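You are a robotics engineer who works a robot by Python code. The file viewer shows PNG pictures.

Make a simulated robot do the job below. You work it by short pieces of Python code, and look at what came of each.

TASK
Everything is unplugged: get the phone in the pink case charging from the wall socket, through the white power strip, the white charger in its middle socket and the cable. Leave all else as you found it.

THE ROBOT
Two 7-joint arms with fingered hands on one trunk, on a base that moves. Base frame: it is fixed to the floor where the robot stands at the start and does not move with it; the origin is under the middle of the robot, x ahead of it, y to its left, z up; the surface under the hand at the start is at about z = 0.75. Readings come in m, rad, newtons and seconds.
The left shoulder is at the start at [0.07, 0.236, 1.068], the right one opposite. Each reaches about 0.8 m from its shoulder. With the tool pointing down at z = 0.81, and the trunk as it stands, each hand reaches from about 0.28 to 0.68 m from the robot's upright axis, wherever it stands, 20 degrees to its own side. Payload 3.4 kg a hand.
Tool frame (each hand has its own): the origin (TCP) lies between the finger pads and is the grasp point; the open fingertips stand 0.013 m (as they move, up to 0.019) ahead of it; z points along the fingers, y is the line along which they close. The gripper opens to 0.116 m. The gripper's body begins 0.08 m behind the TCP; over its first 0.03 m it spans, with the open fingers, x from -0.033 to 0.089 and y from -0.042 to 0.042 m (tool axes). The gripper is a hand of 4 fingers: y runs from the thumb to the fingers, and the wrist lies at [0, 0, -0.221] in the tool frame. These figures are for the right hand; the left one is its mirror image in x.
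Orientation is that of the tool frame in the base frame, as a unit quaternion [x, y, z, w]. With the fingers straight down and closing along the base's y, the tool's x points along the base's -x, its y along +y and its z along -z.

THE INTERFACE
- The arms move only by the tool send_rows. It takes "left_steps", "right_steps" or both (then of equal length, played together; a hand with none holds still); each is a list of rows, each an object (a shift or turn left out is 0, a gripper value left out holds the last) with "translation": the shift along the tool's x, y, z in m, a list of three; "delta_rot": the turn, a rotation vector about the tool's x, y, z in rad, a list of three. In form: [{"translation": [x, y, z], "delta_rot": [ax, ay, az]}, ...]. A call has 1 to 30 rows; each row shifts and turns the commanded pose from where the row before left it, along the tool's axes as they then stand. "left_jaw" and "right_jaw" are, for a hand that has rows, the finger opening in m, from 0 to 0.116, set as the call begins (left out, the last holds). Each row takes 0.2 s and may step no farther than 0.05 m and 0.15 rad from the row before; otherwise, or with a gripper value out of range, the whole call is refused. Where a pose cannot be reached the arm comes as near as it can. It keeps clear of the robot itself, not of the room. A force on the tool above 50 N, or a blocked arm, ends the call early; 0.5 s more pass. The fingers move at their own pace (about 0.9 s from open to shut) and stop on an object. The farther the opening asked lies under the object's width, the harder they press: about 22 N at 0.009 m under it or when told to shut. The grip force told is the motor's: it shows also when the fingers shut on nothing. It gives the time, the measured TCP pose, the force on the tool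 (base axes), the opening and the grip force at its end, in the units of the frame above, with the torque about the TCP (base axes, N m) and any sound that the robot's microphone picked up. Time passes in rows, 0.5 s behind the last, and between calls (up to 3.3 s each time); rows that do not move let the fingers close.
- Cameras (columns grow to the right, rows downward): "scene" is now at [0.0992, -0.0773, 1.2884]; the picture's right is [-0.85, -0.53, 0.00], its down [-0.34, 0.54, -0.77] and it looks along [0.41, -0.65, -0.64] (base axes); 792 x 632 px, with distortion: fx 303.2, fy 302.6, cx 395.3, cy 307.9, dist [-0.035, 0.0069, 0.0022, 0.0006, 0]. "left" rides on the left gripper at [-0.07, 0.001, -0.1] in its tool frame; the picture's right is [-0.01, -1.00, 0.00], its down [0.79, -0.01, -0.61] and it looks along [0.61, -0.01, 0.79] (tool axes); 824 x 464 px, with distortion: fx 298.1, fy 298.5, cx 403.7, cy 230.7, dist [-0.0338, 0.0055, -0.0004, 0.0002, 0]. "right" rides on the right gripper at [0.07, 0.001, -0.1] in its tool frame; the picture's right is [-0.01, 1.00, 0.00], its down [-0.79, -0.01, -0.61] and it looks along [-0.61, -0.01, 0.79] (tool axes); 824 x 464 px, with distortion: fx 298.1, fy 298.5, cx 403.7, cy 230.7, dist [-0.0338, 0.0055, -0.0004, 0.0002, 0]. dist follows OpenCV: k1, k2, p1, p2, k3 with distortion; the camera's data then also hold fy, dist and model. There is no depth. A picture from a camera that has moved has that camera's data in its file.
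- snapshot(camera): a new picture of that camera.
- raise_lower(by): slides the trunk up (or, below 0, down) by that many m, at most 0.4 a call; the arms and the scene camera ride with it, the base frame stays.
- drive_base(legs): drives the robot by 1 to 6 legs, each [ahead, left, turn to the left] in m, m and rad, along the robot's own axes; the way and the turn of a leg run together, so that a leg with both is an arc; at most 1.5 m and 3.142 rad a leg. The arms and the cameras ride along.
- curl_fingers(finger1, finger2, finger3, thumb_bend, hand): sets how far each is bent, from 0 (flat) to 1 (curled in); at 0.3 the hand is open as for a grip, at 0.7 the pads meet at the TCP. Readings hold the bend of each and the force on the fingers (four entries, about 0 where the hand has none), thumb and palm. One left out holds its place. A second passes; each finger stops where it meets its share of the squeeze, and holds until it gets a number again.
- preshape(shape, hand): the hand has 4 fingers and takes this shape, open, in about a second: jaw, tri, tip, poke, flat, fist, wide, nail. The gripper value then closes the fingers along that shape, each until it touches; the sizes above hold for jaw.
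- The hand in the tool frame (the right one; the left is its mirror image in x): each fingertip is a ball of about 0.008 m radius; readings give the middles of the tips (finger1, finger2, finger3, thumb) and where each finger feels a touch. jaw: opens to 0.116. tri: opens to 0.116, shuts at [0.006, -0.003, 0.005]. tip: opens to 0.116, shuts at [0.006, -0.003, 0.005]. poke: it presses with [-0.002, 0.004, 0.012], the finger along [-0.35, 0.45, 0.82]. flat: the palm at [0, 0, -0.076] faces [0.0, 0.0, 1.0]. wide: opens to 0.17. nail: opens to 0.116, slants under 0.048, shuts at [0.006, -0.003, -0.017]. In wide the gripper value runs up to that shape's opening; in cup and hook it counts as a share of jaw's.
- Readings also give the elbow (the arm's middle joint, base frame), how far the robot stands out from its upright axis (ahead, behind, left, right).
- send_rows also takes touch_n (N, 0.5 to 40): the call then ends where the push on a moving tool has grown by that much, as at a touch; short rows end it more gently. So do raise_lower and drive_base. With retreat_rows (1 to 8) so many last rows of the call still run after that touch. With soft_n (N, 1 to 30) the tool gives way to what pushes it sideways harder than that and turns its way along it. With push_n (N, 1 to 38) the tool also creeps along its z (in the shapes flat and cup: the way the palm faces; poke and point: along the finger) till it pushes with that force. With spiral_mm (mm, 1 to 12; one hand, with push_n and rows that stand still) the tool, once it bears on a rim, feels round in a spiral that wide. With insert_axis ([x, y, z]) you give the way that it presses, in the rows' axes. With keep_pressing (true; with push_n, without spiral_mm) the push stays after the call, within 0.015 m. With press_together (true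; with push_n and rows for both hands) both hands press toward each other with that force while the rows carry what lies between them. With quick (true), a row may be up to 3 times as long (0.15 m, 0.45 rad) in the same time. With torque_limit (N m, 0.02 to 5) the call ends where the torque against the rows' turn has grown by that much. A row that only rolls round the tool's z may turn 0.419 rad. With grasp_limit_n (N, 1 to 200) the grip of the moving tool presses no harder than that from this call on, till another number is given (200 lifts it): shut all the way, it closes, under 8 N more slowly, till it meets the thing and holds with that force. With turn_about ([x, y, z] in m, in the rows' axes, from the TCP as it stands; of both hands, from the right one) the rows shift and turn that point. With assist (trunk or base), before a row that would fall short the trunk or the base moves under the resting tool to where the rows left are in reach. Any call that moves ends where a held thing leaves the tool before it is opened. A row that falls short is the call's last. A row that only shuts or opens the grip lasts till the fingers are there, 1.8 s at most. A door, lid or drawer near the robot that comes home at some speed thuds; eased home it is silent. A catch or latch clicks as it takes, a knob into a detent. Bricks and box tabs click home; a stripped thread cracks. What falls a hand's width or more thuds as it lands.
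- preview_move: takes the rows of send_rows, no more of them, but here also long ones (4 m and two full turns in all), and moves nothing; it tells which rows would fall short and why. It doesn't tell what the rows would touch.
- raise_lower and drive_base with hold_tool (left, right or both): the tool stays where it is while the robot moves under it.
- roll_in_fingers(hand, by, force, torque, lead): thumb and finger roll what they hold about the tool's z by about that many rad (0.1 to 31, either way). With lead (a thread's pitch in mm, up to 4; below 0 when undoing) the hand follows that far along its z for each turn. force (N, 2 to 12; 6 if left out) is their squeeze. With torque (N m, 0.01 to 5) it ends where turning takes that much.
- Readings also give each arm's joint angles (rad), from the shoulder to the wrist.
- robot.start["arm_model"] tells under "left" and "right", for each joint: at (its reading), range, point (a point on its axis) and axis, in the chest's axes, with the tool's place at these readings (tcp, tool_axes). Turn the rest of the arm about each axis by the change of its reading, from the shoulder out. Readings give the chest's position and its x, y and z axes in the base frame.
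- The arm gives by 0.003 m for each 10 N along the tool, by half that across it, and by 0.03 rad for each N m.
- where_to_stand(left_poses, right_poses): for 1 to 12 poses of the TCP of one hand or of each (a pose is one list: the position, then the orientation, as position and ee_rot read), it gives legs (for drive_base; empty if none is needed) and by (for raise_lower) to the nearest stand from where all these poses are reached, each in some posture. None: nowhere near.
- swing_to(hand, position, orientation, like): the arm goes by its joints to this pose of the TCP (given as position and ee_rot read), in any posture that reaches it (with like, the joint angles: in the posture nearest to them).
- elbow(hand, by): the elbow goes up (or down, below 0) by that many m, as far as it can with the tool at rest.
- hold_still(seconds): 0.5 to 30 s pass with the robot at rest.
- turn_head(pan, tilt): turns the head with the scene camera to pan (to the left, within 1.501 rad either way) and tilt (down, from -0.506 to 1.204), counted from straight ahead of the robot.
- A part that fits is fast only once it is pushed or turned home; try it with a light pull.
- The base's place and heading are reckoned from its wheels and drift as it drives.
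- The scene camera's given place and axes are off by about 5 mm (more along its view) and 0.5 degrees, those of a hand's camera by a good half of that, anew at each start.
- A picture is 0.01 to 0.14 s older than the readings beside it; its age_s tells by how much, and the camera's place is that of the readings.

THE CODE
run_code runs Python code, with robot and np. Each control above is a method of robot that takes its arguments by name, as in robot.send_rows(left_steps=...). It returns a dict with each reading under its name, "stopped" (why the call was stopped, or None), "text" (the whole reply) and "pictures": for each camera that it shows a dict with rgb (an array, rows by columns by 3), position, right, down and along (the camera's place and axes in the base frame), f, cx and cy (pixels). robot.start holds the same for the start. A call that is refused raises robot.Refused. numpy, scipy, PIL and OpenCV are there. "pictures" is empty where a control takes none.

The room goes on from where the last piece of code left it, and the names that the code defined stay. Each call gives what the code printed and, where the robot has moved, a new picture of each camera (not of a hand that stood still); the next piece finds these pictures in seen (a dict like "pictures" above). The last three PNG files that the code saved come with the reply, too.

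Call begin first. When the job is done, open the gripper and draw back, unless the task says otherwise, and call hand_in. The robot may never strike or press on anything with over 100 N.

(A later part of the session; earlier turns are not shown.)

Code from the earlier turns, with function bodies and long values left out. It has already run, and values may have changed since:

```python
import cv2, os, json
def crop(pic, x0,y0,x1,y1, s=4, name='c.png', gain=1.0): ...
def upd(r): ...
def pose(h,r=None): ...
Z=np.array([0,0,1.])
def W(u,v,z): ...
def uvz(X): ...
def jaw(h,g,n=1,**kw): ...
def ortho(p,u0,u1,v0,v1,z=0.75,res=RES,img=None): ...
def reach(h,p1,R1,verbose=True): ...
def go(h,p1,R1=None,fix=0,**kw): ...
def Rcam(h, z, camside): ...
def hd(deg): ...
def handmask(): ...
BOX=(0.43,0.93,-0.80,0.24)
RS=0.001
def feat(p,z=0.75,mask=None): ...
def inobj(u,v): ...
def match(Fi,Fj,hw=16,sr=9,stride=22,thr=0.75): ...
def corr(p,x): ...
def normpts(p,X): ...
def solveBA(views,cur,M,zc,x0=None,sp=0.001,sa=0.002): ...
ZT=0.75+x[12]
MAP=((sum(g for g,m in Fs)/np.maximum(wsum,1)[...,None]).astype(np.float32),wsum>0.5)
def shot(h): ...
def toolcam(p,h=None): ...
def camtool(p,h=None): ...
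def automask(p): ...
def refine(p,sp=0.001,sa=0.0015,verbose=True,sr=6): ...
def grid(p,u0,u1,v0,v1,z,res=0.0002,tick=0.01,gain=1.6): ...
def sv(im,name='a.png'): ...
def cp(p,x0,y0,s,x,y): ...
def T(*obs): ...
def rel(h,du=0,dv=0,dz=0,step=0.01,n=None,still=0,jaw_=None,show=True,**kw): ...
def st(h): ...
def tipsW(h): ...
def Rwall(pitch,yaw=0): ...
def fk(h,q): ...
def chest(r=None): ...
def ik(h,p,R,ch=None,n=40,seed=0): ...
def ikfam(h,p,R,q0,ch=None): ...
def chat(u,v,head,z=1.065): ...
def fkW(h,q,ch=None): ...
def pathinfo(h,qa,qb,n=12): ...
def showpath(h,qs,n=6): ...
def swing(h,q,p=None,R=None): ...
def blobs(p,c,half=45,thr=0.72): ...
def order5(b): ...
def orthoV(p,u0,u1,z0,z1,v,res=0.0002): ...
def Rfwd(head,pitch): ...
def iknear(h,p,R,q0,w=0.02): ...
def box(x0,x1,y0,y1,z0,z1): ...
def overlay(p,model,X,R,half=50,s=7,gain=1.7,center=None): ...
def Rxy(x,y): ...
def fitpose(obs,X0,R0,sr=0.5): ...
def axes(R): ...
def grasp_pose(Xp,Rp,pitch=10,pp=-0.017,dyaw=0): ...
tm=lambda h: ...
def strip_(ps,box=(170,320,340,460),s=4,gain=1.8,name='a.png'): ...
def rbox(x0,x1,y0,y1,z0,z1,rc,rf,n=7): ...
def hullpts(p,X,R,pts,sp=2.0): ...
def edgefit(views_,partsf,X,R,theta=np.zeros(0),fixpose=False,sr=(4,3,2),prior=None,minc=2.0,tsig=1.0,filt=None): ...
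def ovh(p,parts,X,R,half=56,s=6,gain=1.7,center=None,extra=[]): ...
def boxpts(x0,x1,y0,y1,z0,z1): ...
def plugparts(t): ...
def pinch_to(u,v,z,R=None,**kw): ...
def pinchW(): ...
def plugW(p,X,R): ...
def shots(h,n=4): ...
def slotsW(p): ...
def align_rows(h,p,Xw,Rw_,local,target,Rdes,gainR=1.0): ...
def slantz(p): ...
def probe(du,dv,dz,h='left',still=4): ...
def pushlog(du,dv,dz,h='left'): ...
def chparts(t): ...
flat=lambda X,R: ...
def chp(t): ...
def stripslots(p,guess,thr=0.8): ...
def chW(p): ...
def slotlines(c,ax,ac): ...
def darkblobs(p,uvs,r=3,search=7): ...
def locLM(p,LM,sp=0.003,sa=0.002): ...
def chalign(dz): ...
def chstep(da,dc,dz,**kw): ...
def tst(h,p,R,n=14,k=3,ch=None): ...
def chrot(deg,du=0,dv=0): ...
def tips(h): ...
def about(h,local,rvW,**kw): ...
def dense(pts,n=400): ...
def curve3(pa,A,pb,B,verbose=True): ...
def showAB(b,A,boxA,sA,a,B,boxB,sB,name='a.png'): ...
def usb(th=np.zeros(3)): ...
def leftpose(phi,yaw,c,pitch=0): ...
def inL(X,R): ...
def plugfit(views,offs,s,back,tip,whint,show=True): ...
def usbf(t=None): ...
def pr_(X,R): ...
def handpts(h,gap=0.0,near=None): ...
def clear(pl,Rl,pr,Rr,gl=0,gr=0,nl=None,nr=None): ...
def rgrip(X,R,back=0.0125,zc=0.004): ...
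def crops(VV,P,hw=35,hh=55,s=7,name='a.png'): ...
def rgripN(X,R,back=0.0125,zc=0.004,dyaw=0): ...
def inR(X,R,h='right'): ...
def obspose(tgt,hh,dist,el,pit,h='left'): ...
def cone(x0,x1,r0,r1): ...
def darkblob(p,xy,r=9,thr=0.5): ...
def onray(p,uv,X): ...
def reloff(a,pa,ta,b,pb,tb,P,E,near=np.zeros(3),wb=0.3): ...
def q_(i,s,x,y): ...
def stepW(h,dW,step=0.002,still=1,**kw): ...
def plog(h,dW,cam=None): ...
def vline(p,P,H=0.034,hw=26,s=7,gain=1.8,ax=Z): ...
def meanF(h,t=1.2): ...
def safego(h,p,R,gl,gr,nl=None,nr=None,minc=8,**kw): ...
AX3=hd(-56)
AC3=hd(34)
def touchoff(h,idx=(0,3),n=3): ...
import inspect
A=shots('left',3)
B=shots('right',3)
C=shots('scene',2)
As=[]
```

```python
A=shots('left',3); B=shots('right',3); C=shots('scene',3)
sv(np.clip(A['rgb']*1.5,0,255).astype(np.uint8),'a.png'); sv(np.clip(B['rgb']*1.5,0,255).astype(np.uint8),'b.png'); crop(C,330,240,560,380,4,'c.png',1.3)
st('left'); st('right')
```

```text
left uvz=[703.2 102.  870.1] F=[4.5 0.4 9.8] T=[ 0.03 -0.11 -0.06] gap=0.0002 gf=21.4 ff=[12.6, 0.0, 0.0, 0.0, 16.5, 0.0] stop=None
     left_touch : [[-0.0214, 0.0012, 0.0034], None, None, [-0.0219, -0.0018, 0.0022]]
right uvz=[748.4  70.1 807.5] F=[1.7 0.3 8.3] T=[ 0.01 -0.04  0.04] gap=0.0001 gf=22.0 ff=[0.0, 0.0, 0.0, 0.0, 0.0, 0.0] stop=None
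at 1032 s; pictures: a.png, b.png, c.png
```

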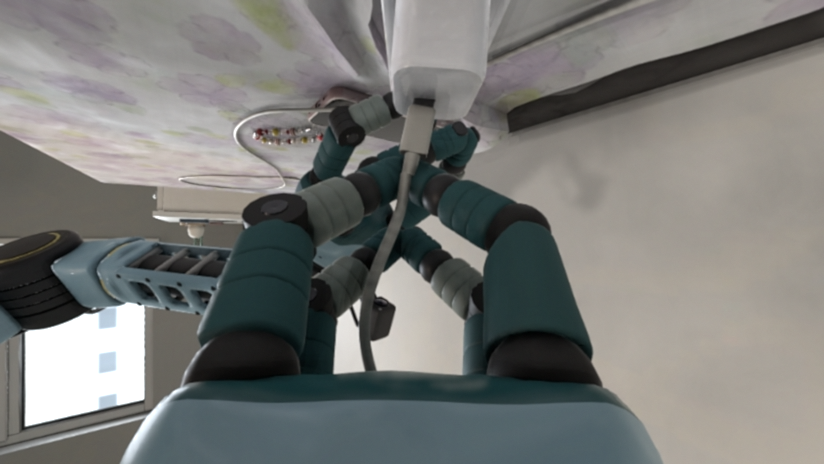

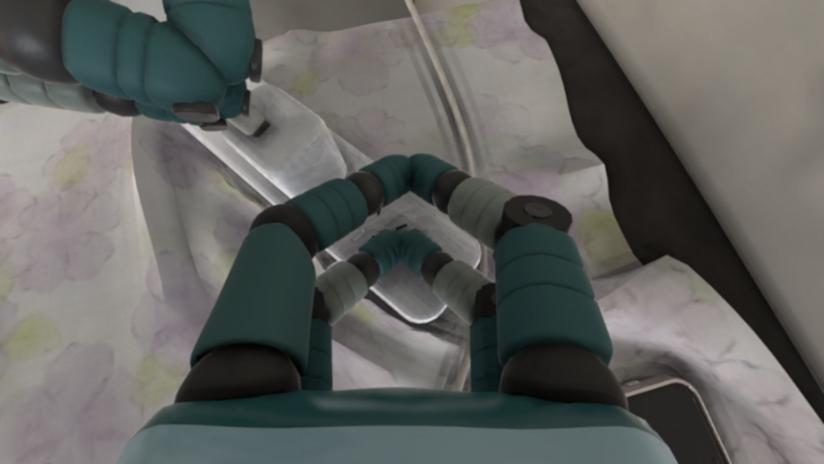

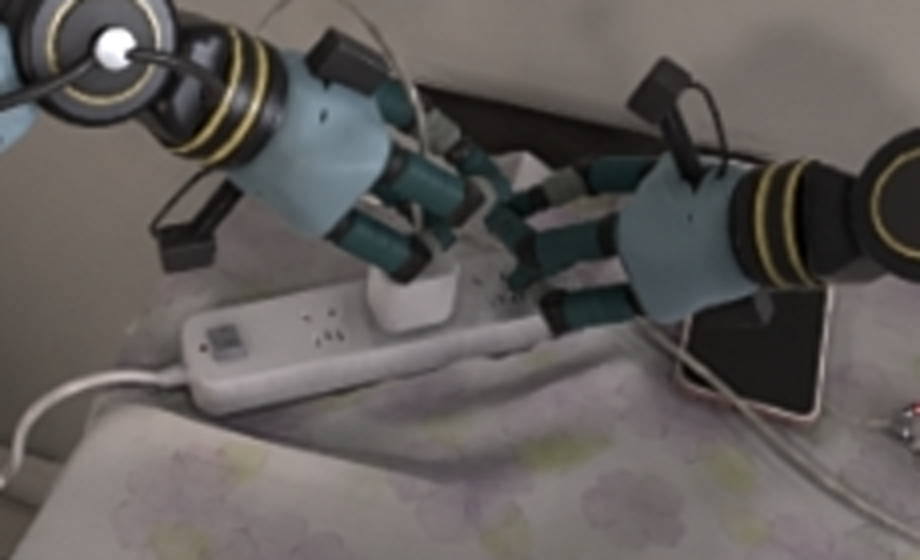

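```python
C0=shots('scene',2)
r=upd(robot.hold_still(seconds=1.0)); st('left'); st('right')
C1=shots('scene',2)
sv(np.clip(cv2.resize(C1['rgb'][150:632,200:792],None,fx=2.2,fy=2.2,interpolation=cv2.INTER_CUBIC)*1.3,0,255).astype(np.uint8),'a.png')
print(np.abs(C0['rgb']-C1['rgb']).mean())
B=shots('right',3); sv(np.clip(B['rgb']*1.5,0,255).astype(np.uint8),'b.png')
```

```text
left uvz=[702.9 101.3 866.6] F=[ 3.3 -1.2  2.7] T=[ 0.02 -0.01 -0.07] gap=0.0002 gf=21.9 ff=[0.0, 0.0, 0.1, 0.0, 0.0, 0.0] stop=None
right uvz=[748.7  70.4 807.1] F=[0.8 1.9 9.6] T=[0.02 0.01 0.01] gap=0.0001 gf=22.2 ff=[0.1, 0.0, 0.0, 0.0, 0.0, 0.0] stop=None
0.8231581
at 1040 s; pictures: scene, left, a.png, b.png
```

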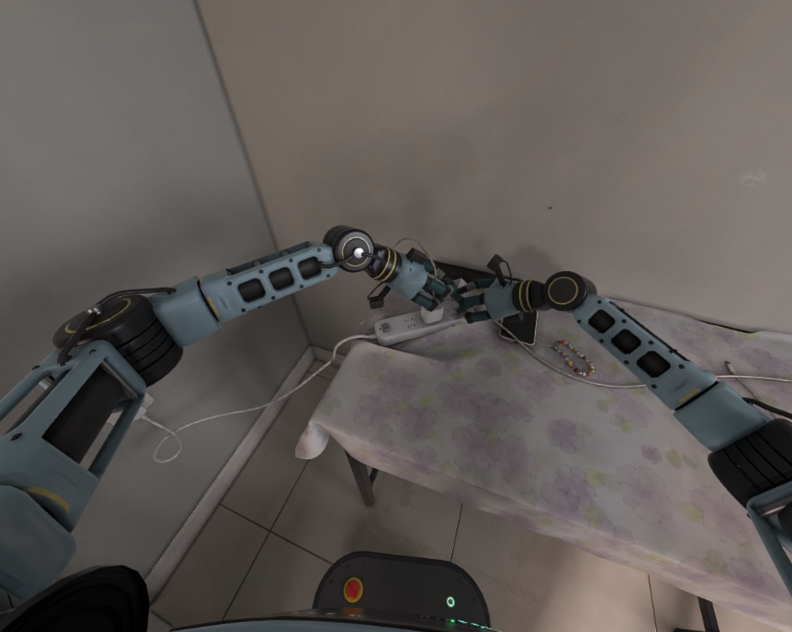

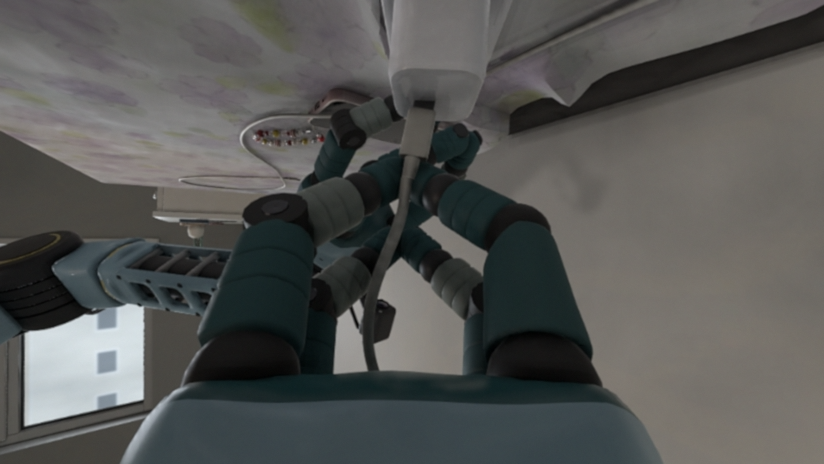

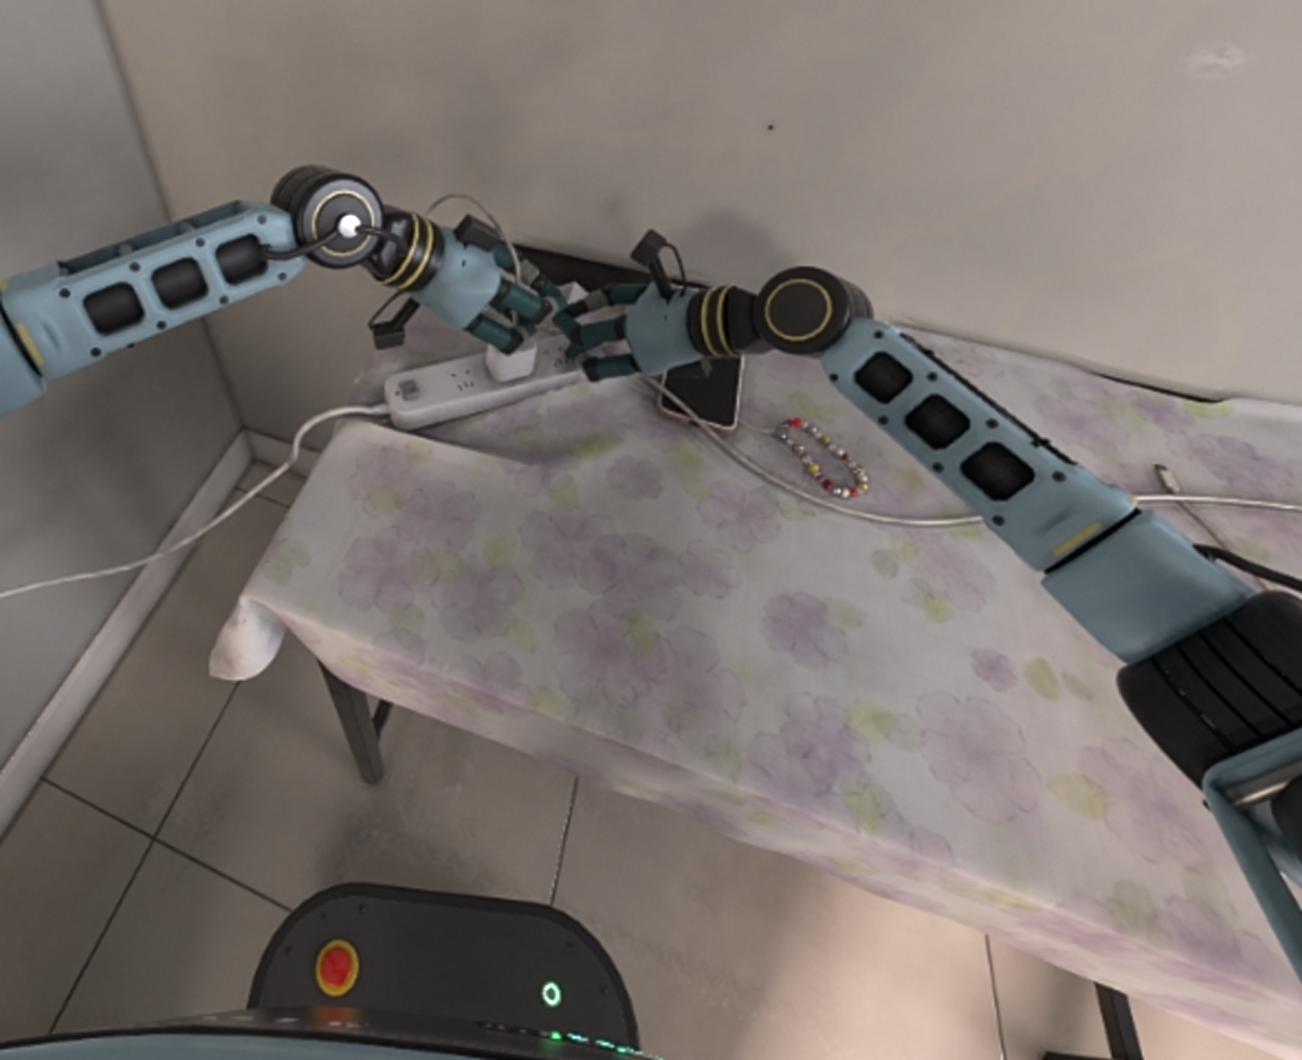

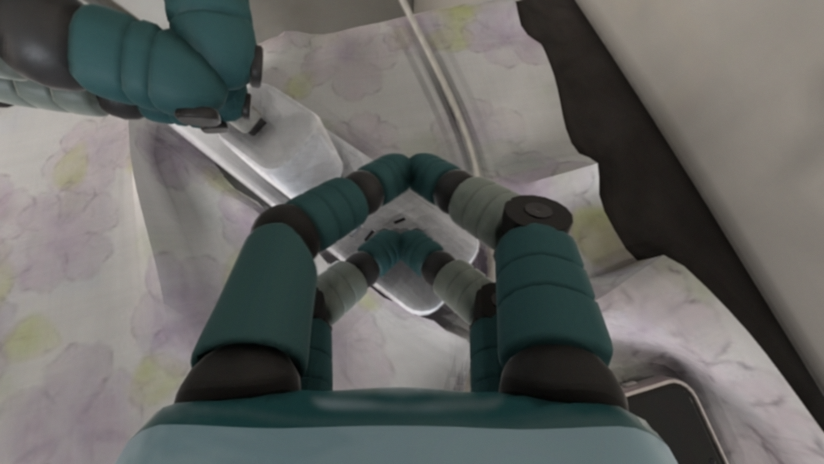

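```python
r=jaw('left',0.03,1); st('left')
r=stepW('right',0.012*Z,step=0.004); st('right'); st('left')
C1=shots('scene',2)
sv(np.clip(cv2.resize(C1['rgb'][200:450,280:650],None,fx=3.4,fy=3.4,interpolation=cv2.INTER_CUBIC)*1.3,0,255).astype(np.uint8),'a.png')
```

```text
left uvz=[701.8 101.5 866.8] F=[ 1.  -0.5  0.5] T=[ 0.02 -0.    0.01] gap=0.0316 gf=0.0 ff=[0.0, 0.1, 0.1, 0.0, 0.0, 0.0] stop=None
right uvz=[748.1  70.6 814.2] F=[0.1 0.5 0.8] T=[-0.03  0.01  0.01] gap=0.0001 gf=21.0 ff=[0.1, 0.0, 0.0, 0.1, 0.1, 0.0] stop=None
left uvz=[701.7 100.9 864.5] F=[ 0.4  0.6 -0.5] T=[-0.01  0.02  0.01] gap=0.0306 gf=0.2 ff=[0.0, 0.0, 0.0, 0.1, 0.0, 0.1] stop=None
at 1046 s; pictures: scene, right, left, a.png
```

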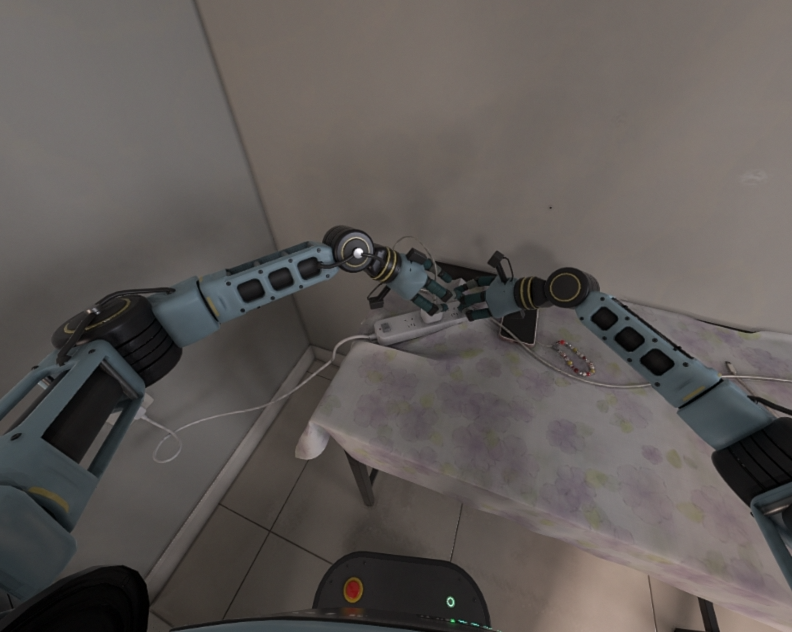

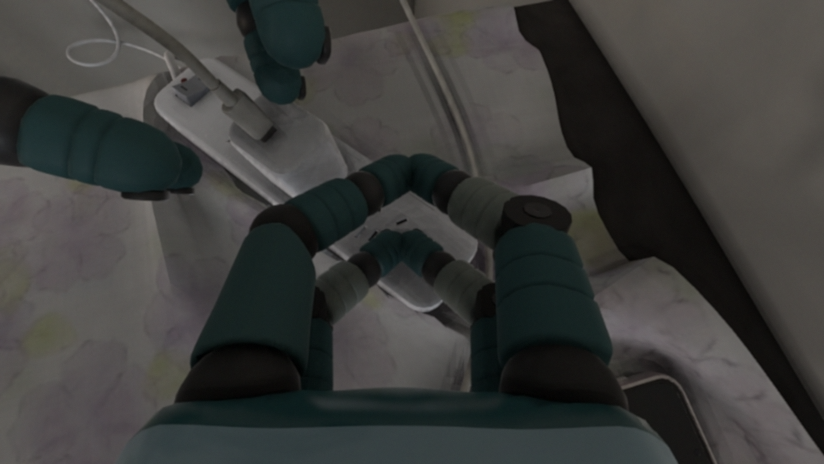

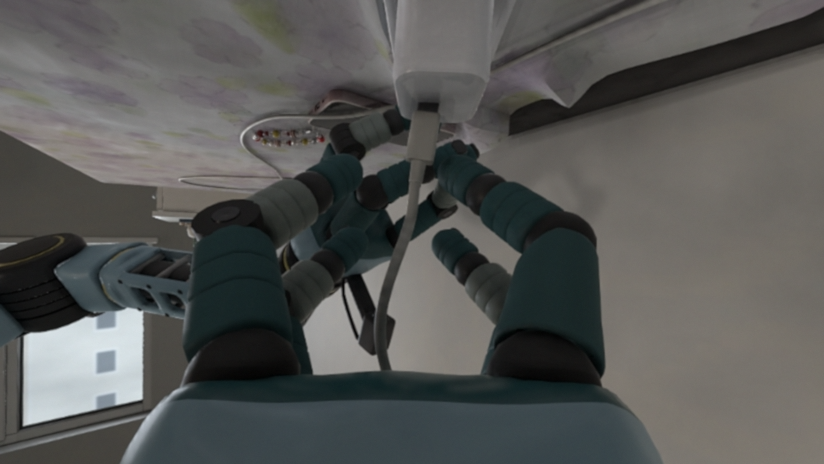

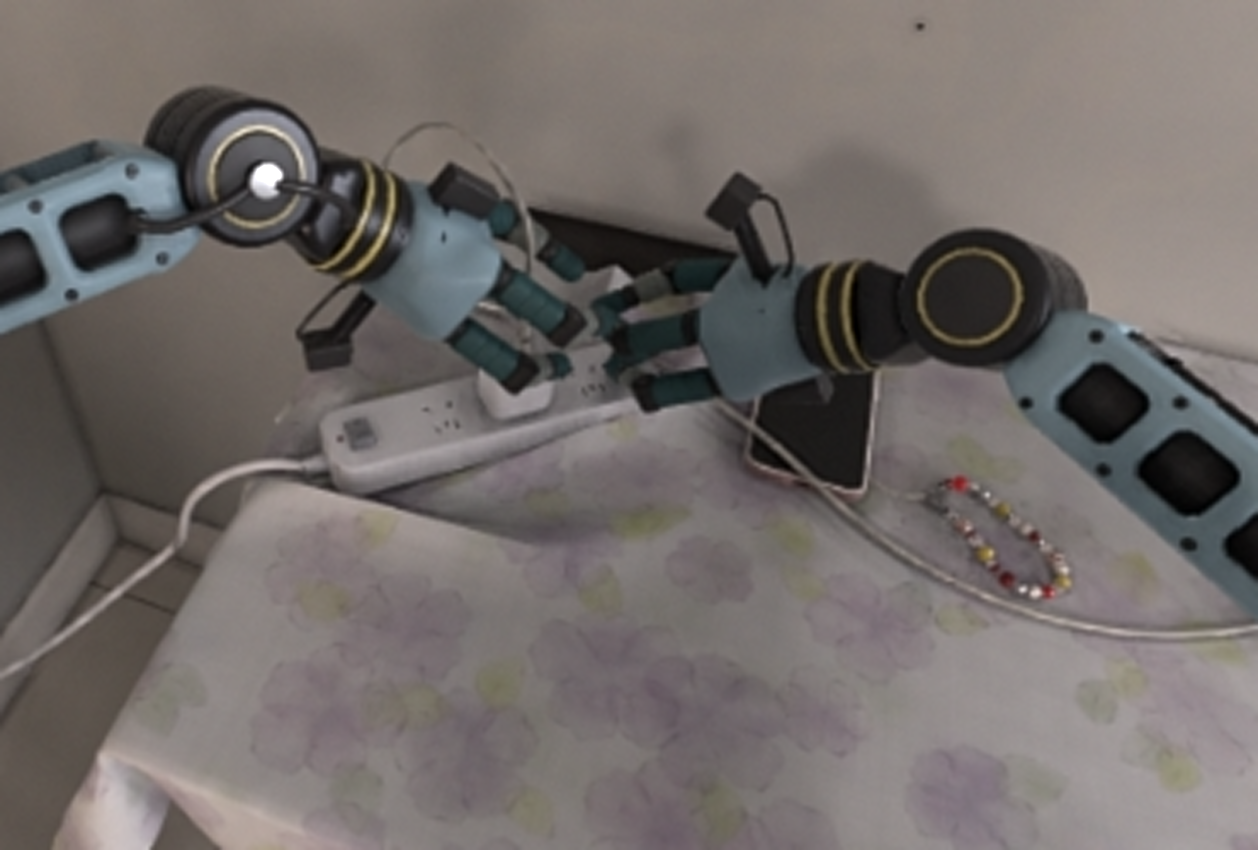

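```python
pl,Rl=pose('left'); pr,Rr=pose('right')
r=go('right',pr-0.05*hd(75)+0.04*Z); st('right')
r=jaw('left',0.05,1)
r=go('left',pose('left')[0]+0.008*Z+0.004*AC3); st('left')
r=go('right',pose('right')[0]-0.06*hd(75)+0.07*Z); st('right')
C1=shots('scene',2)
sv(np.clip(cv2.resize(C1['rgb'][200:450,280:650],None,fx=3.4,fy=3.4,interpolation=cv2.INTER_CUBIC)*1.3,0,255).astype(np.uint8),'a.png')
B=shots('right',3); sv(np.clip(cv2.resize(B['rgb'],None,fx=1.5,fy=1.5)*1.5,0,255).astype(np.uint8),'b.png')
```

```text
right at [0.7338 0.0211 0.8546] err mm [-1.3 -1.2  0.4] ang [-0.001  0.002 -0.   ] F [1.1, -0.7, 0.2] stop None
right uvz=[733.8  21.1 854.6] F=[ 1.2 -0.4  0.2] T=[ 0.01 -0.03 -0.01] gap=0.0001 gf=22.3 ff=[0.0, 0.1, 0.1, 0.1, 0.1, 0.0] stop=None
left at [0.7052 0.1034 0.8733] err mm [0.2 0.5 1. ] ang [-0.001  0.     0.003] F [-0.4, 0.3, 1.5] stop None
left uvz=[705.2 103.4 873.3] F=[-0.5  0.2  1.5] T=[ 0.   -0.05  0.01] gap=0.0498 gf=0.0 ff=[0.0, 0.0, 0.0, 0.0, 0.1, 0.0] stop=None
right at [ 0.7192 -0.0354  0.9253] err mm [0.6 1.5 0.7] ang [0. 0. 0.] F [0.5, -0.2, -0.1] stop None
right uvz=[719.2 -35.4 925.3] F=[ 0.5 -0.1 -0.1] T=[0.03 0.01 0.04] gap=0.0001 gf=21.7 ff=[0.0, 0.0, 0.0, 0.0, 0.1, 0.1] stop=None
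at 1050 s; pictures: scene, right, left, a.png, b.png
```

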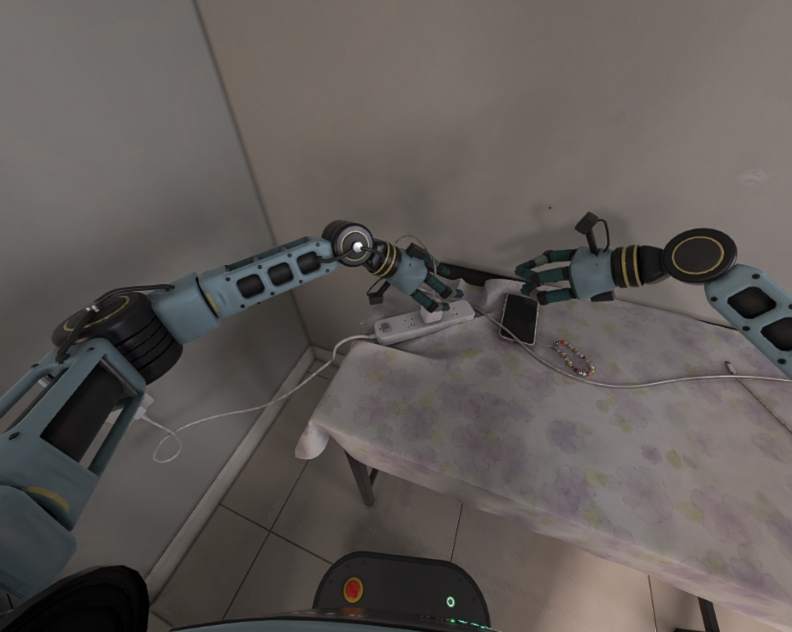

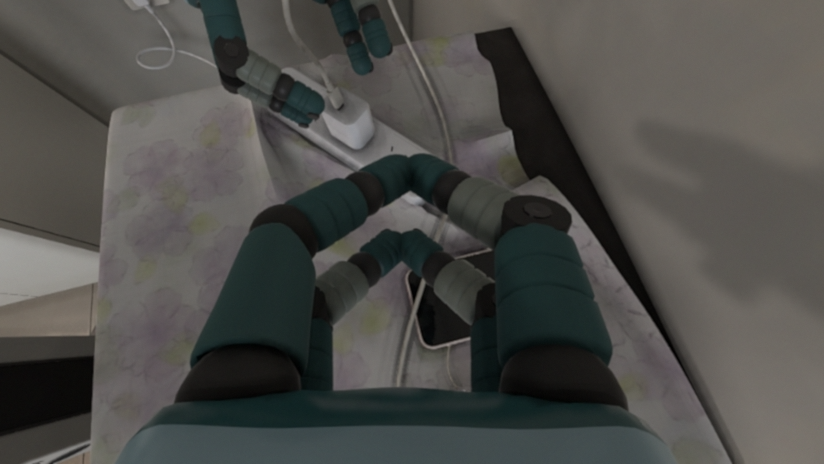

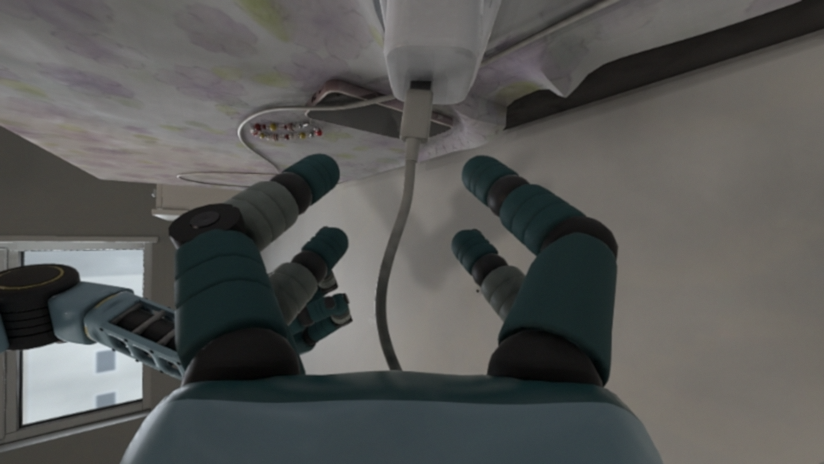

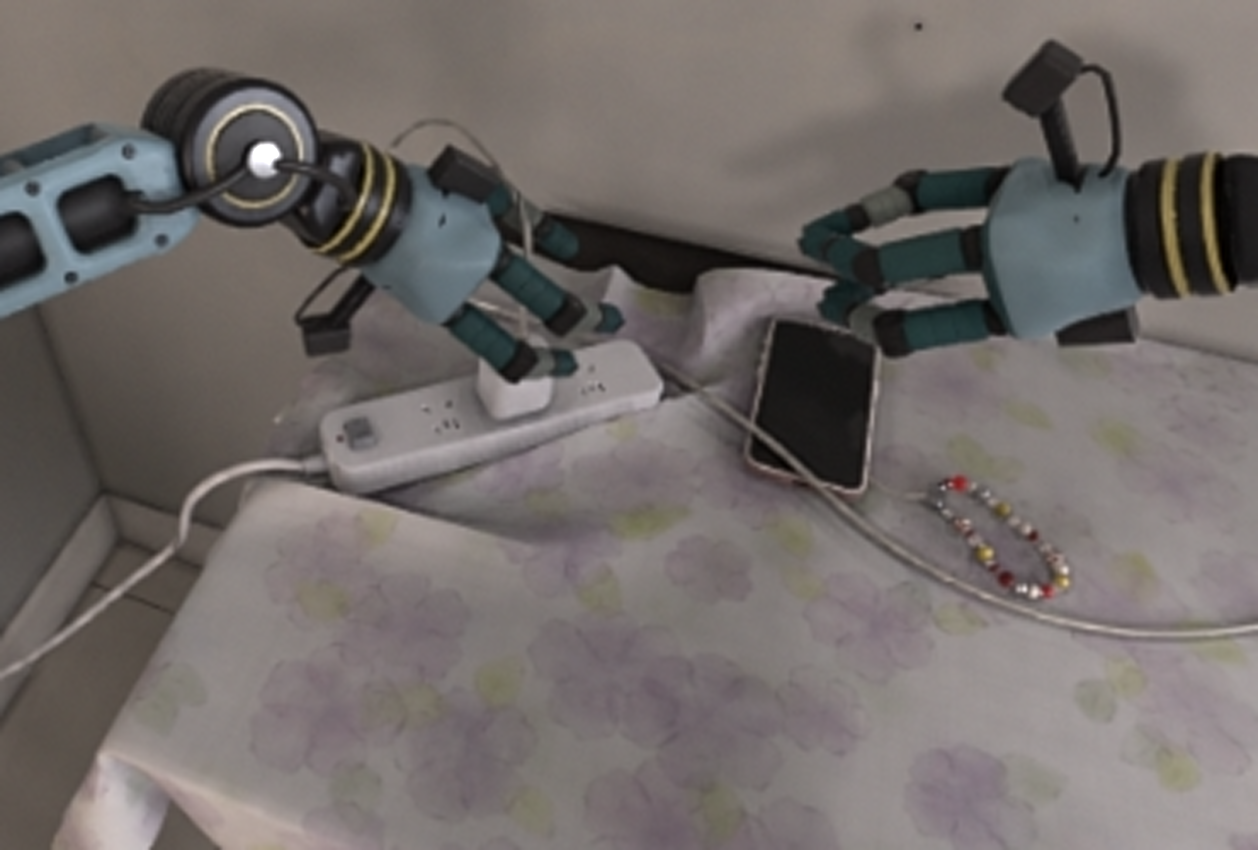

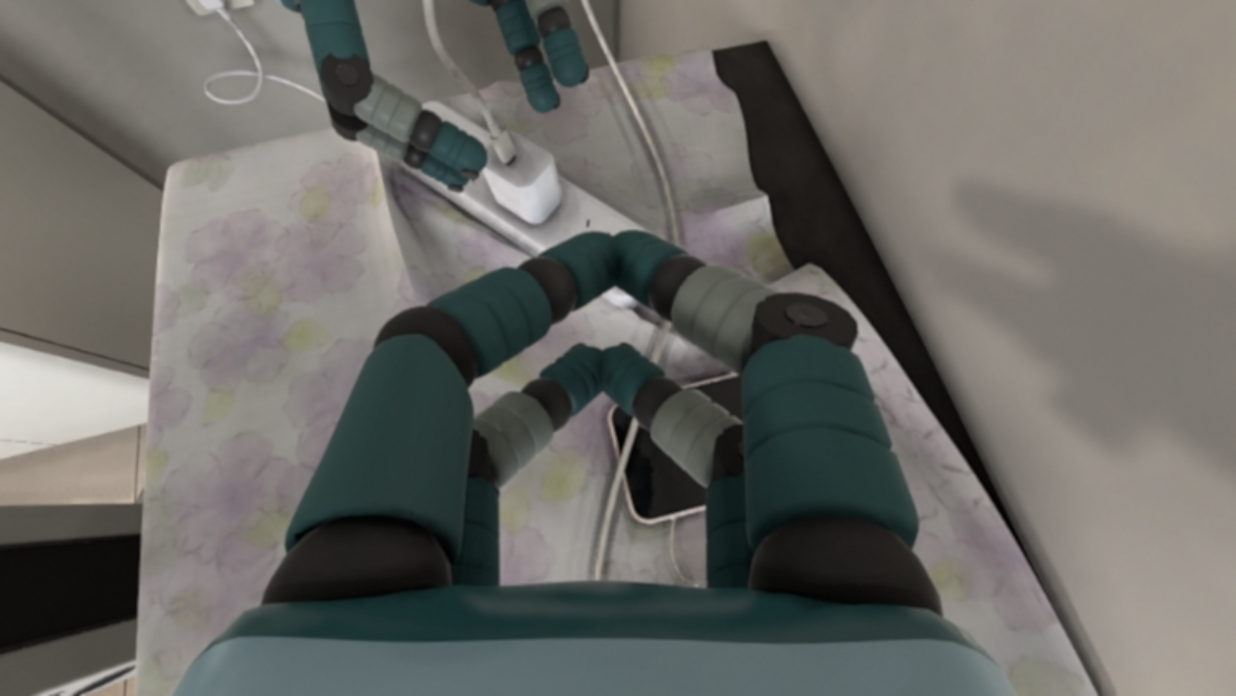

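```python
pl,Rl=pose('left')
zt=Rl.apply([0,0,1])
r=go('left',pl-0.03*AX3+0.012*Z); st('left')
r=go('left',pose('left')[0]-0.04*AX3+0.02*Z); st('left')
C1=shots('scene',2)
sv(np.clip(cv2.resize(C1['rgb'][200:450,280:650],None,fx=3.4,fy=3.4,interpolation=cv2.INTER_CUBIC)*1.3,0,255).astype(np.uint8),'a.png')
A=shots('left',3); sv(np.clip(cv2.resize(A['rgb'][::-1,::-1],None,fx=1.5,fy=1.5)*1.5,0,255).astype(np.uint8),'b.png')
```

```text
left at [0.6883 0.1273 0.886 ] err mm [-0.2 -1.   0.6] ang [0. 0. 0.] F [0.3, 0.2, 0.7] stop None
left uvz=[688.3 127.3 886. ] F=[0.2 0.3 0.7] T=[ 0.01  0.   -0.01] gap=0.0498 gf=0.0 ff=[0.0, 0.0, 0.1, 0.0, 0.0, 0.1] stop=None
left at [0.6667 0.1609 0.9064] err mm [0.8 0.5 0.4] ang [0. 0. 0.] F [0.4, 0.4, 0.4] stop None
left uvz=[666.7 160.9 906.4] F=[0.3 0.5 0.4] T=[-0.03  0.03  0.01] gap=0.0499 gf=0.0 ff=[0.0, 0.0, 0.1, 0.0, 0.1, 0.1] stop=None
at 1053 s; pictures: scene, left, a.png, b.png
```

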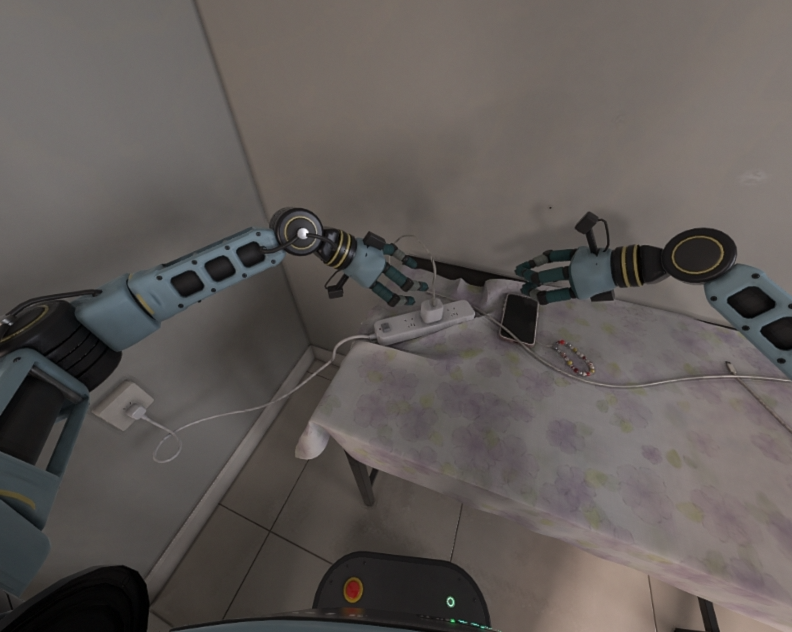

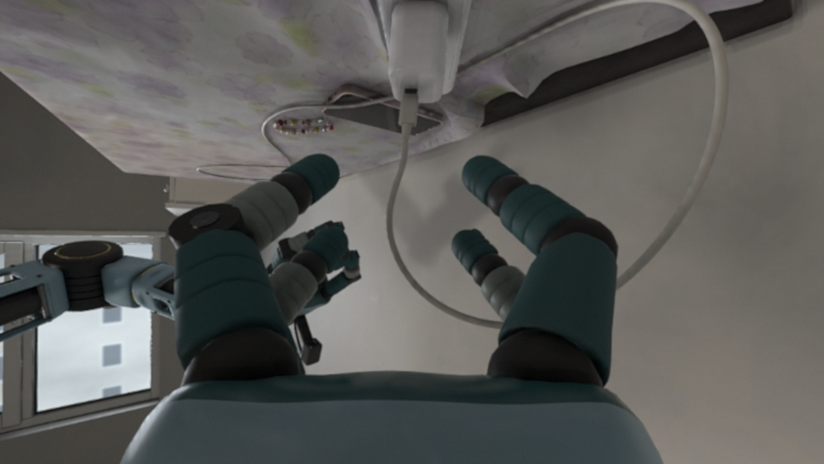

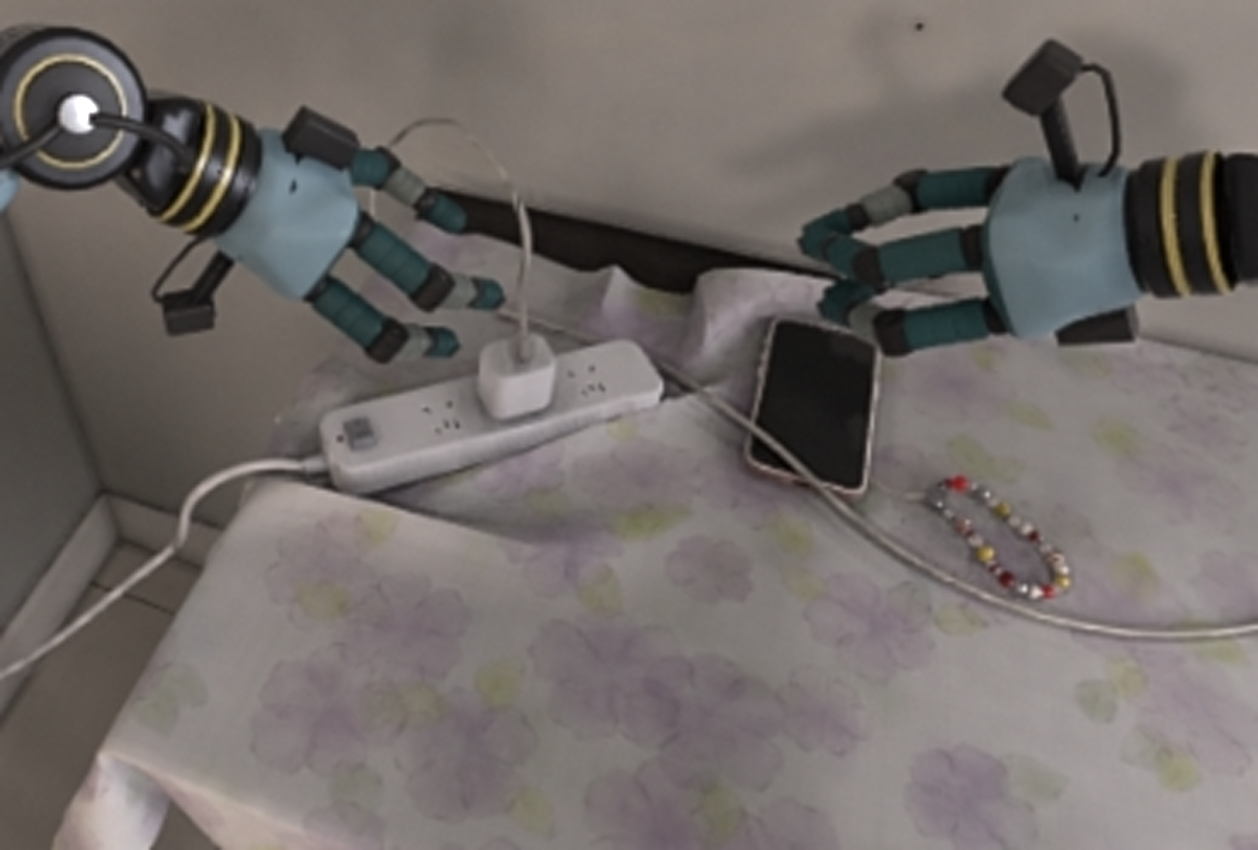

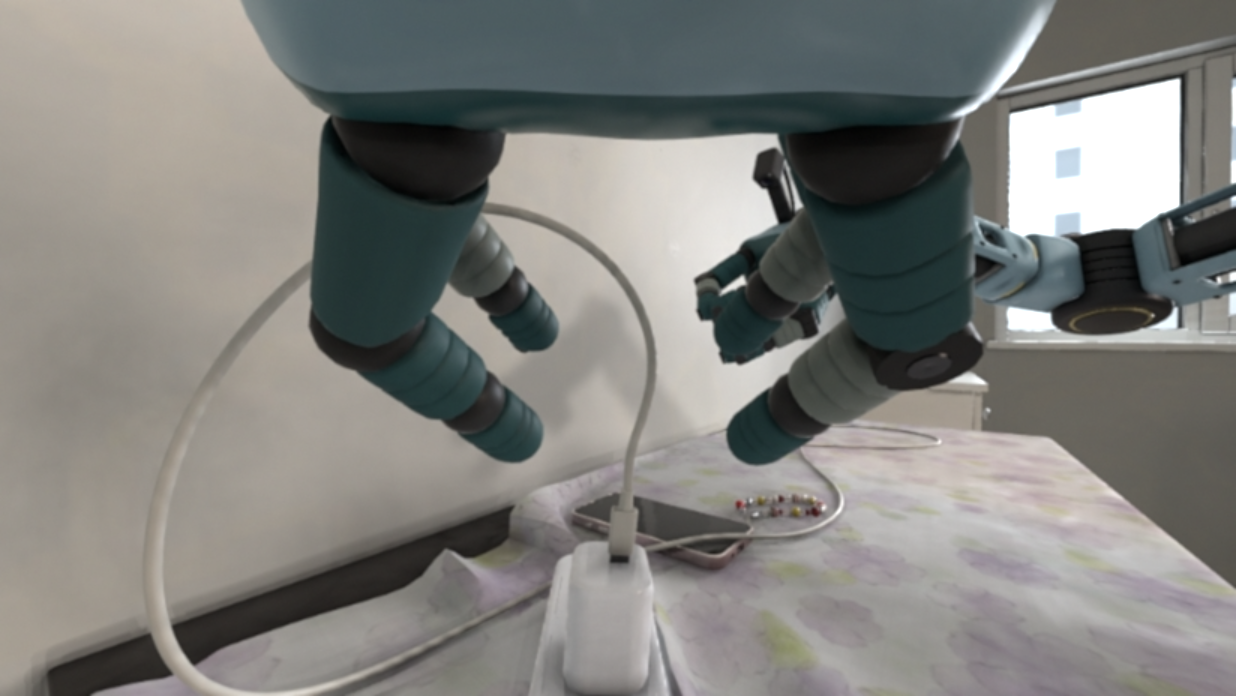

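```python
print(type(MAP), [ (getattr(x,'shape',None)) for x in MAP] if isinstance(MAP,(list,tuple)) else getattr(MAP,'shape',None))
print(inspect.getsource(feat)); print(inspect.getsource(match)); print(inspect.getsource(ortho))
pr,Rr=pose('right')
zt=hd(45)*np.cos(np.radians(50))-Z*np.sin(np.radians(50))
R1=Rcam('right',zt,Z); p1=W(0.70,-0.03,0.97)
print(reach('right',p1,R1), clear(*pose('left'),p1,R1,0.05,0.116))
```

```text
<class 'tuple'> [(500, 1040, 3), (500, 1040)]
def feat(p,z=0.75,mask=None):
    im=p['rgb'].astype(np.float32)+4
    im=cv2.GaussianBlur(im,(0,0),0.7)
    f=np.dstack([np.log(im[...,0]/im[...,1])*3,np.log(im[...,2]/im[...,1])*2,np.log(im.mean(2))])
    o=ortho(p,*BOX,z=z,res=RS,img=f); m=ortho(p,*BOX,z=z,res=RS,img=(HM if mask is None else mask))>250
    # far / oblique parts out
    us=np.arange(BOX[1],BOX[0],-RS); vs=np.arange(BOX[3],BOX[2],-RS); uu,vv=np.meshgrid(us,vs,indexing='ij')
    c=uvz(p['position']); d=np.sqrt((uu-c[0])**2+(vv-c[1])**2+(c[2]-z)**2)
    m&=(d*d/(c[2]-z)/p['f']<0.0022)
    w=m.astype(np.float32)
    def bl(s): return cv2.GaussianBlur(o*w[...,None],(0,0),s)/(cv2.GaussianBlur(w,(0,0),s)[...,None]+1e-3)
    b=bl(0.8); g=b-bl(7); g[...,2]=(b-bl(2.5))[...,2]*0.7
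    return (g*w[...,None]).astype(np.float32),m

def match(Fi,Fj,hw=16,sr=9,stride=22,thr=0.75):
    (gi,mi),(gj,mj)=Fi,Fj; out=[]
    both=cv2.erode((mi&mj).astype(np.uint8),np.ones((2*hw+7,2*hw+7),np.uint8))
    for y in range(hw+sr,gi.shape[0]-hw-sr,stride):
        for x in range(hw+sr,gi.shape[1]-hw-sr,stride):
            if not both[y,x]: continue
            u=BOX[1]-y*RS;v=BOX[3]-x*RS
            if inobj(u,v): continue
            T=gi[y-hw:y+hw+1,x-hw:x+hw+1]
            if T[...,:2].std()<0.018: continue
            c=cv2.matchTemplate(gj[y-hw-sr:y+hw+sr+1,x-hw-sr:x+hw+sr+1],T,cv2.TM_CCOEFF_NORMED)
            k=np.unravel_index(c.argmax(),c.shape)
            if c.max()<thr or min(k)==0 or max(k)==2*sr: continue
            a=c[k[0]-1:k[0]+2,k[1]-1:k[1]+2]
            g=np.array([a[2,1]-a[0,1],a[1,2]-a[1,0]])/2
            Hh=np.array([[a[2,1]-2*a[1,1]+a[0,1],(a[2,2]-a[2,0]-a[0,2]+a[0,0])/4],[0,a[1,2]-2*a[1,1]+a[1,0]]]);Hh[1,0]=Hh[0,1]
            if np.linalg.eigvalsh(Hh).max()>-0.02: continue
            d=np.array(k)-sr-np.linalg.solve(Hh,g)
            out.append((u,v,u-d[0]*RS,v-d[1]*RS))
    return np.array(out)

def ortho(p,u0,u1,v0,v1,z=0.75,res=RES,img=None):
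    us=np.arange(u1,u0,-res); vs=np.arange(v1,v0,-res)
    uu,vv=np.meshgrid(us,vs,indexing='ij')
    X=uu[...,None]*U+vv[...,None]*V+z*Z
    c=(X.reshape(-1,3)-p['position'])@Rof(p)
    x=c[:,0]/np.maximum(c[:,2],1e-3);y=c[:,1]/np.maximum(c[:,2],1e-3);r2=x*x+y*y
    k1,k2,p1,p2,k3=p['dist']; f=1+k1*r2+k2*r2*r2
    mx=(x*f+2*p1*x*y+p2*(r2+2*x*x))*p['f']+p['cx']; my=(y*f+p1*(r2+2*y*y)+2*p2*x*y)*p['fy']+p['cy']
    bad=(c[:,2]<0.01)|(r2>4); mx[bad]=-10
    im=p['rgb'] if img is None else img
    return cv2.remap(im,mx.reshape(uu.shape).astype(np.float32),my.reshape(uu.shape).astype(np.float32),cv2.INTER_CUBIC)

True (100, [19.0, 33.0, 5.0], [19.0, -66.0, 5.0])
at 1053 s; pictures: scene
```

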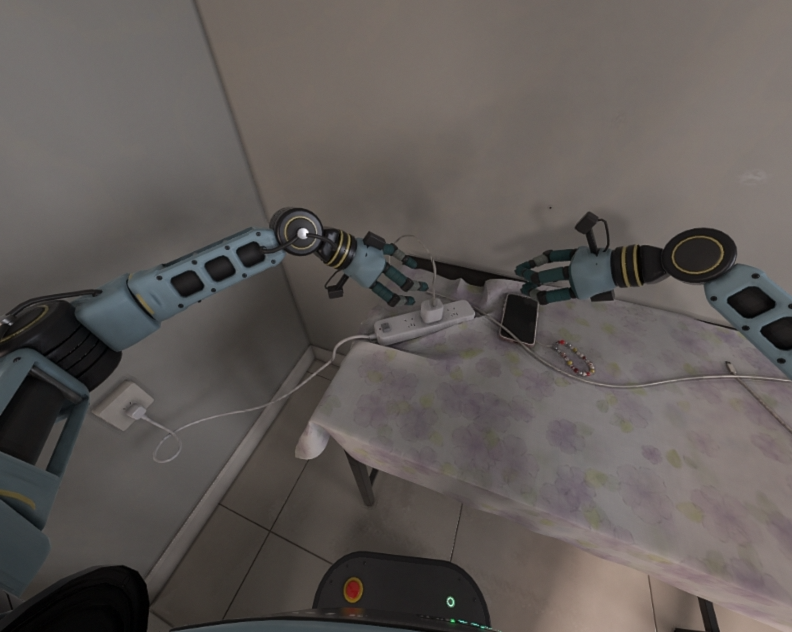

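```python
r=go('right',p1,R1,jaw=0.116) if False else None
jaw('right',0.116,1); r=go('right',p1,R1)
B=shots('right',4); sv(np.clip(cv2.resize(B['rgb'],None,fx=1.6,fy=1.6,interpolation=cv2.INTER_CUBIC)*1.4,0,255).astype(np.uint8),'a.png')
g1=grid(B,0.5,0.98,-0.25,0.32,ZT,res=0.0006,tick=0.05,gain=1.4); sv(g1,'b.png')
print(BOX,RS)
for k in ['a','b','a0','a1','a2','a3','s0','s1','b0','b1','c0','b2','cs0','sc','br','pl_','V0','v0','v1','s2','a4']:
    p=globals()[k]; print(k,p.get('h'),np.round(uvz(p['position']),2),np.round(uvz(p['along']),2))
```

```text
right at [ 0.7022 -0.0314  0.9695] err mm [ 2.2 -1.4 -0.5] ang [ 0.002 -0.002  0.002] F [-1.1, 0.0, 0.0] stop None
(0.43, 0.93, -0.8, 0.24) 0.001
a left [0.63 0.21 0.88] [ 0.56 -0.83 -0.01]
b right [0.74 0.03 0.92] [ 0.08  0.31 -0.95]
a0 left [0.78 0.13 0.88] [-0.6 -0.1 -0.8]
a1 left [0.6  0.16 0.88] [ 0.96 -0.28 -0.05]
a2 left [0.6  0.16 0.88] [ 0.96 -0.28 -0.05]
a3 left [0.61 0.24 0.88] [ 0.57 -0.82 -0.01]
s0 None [0.25 0.04 1.27] [ 0.53  0.32 -0.79]
s1 scene [0.26 0.04 1.28] [ 0.65  0.24 -0.72]
b0 right [0.58 0.08 0.97] [ 0.78 -0.17 -0.6 ]
b1 right [ 0.68 -0.05  0.92] [ 0.11  0.62 -0.78]
c0 right [ 0.58 -0.46  0.94] [ 0.02 -0.13 -0.99]
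b2 right [ 0.68 -0.05  0.92] [ 0.11  0.62 -0.78]
cs0 left [0.76 0.1  0.88] [-0.56  0.24 -0.8 ]
sc scene [0.26 0.04 1.28] [ 0.65  0.24 -0.72]
br right [ 0.59 -0.29  0.87] [ 0.46 -0.4  -0.79]
pl_ left [0.61 0.28 1.04] [ 0.45 -0.65 -0.6 ]
V0 right [0.56 0.04 1.01] [ 0.7   0.38 -0.61]
v0 right [0.53 0.03 1.  ] [ 0.72  0.35 -0.61]
v1 right [0.53 0.   0.98] [ 0.74  0.28 -0.61]
s2 scene [0.26 0.04 1.28] [ 0.65  0.24 -0.72]
a4 left [0.63 0.22 0.88] [ 0.56 -0.83 -0.01]
at 1055 s; pictures: scene, right, a.png, b.png
```

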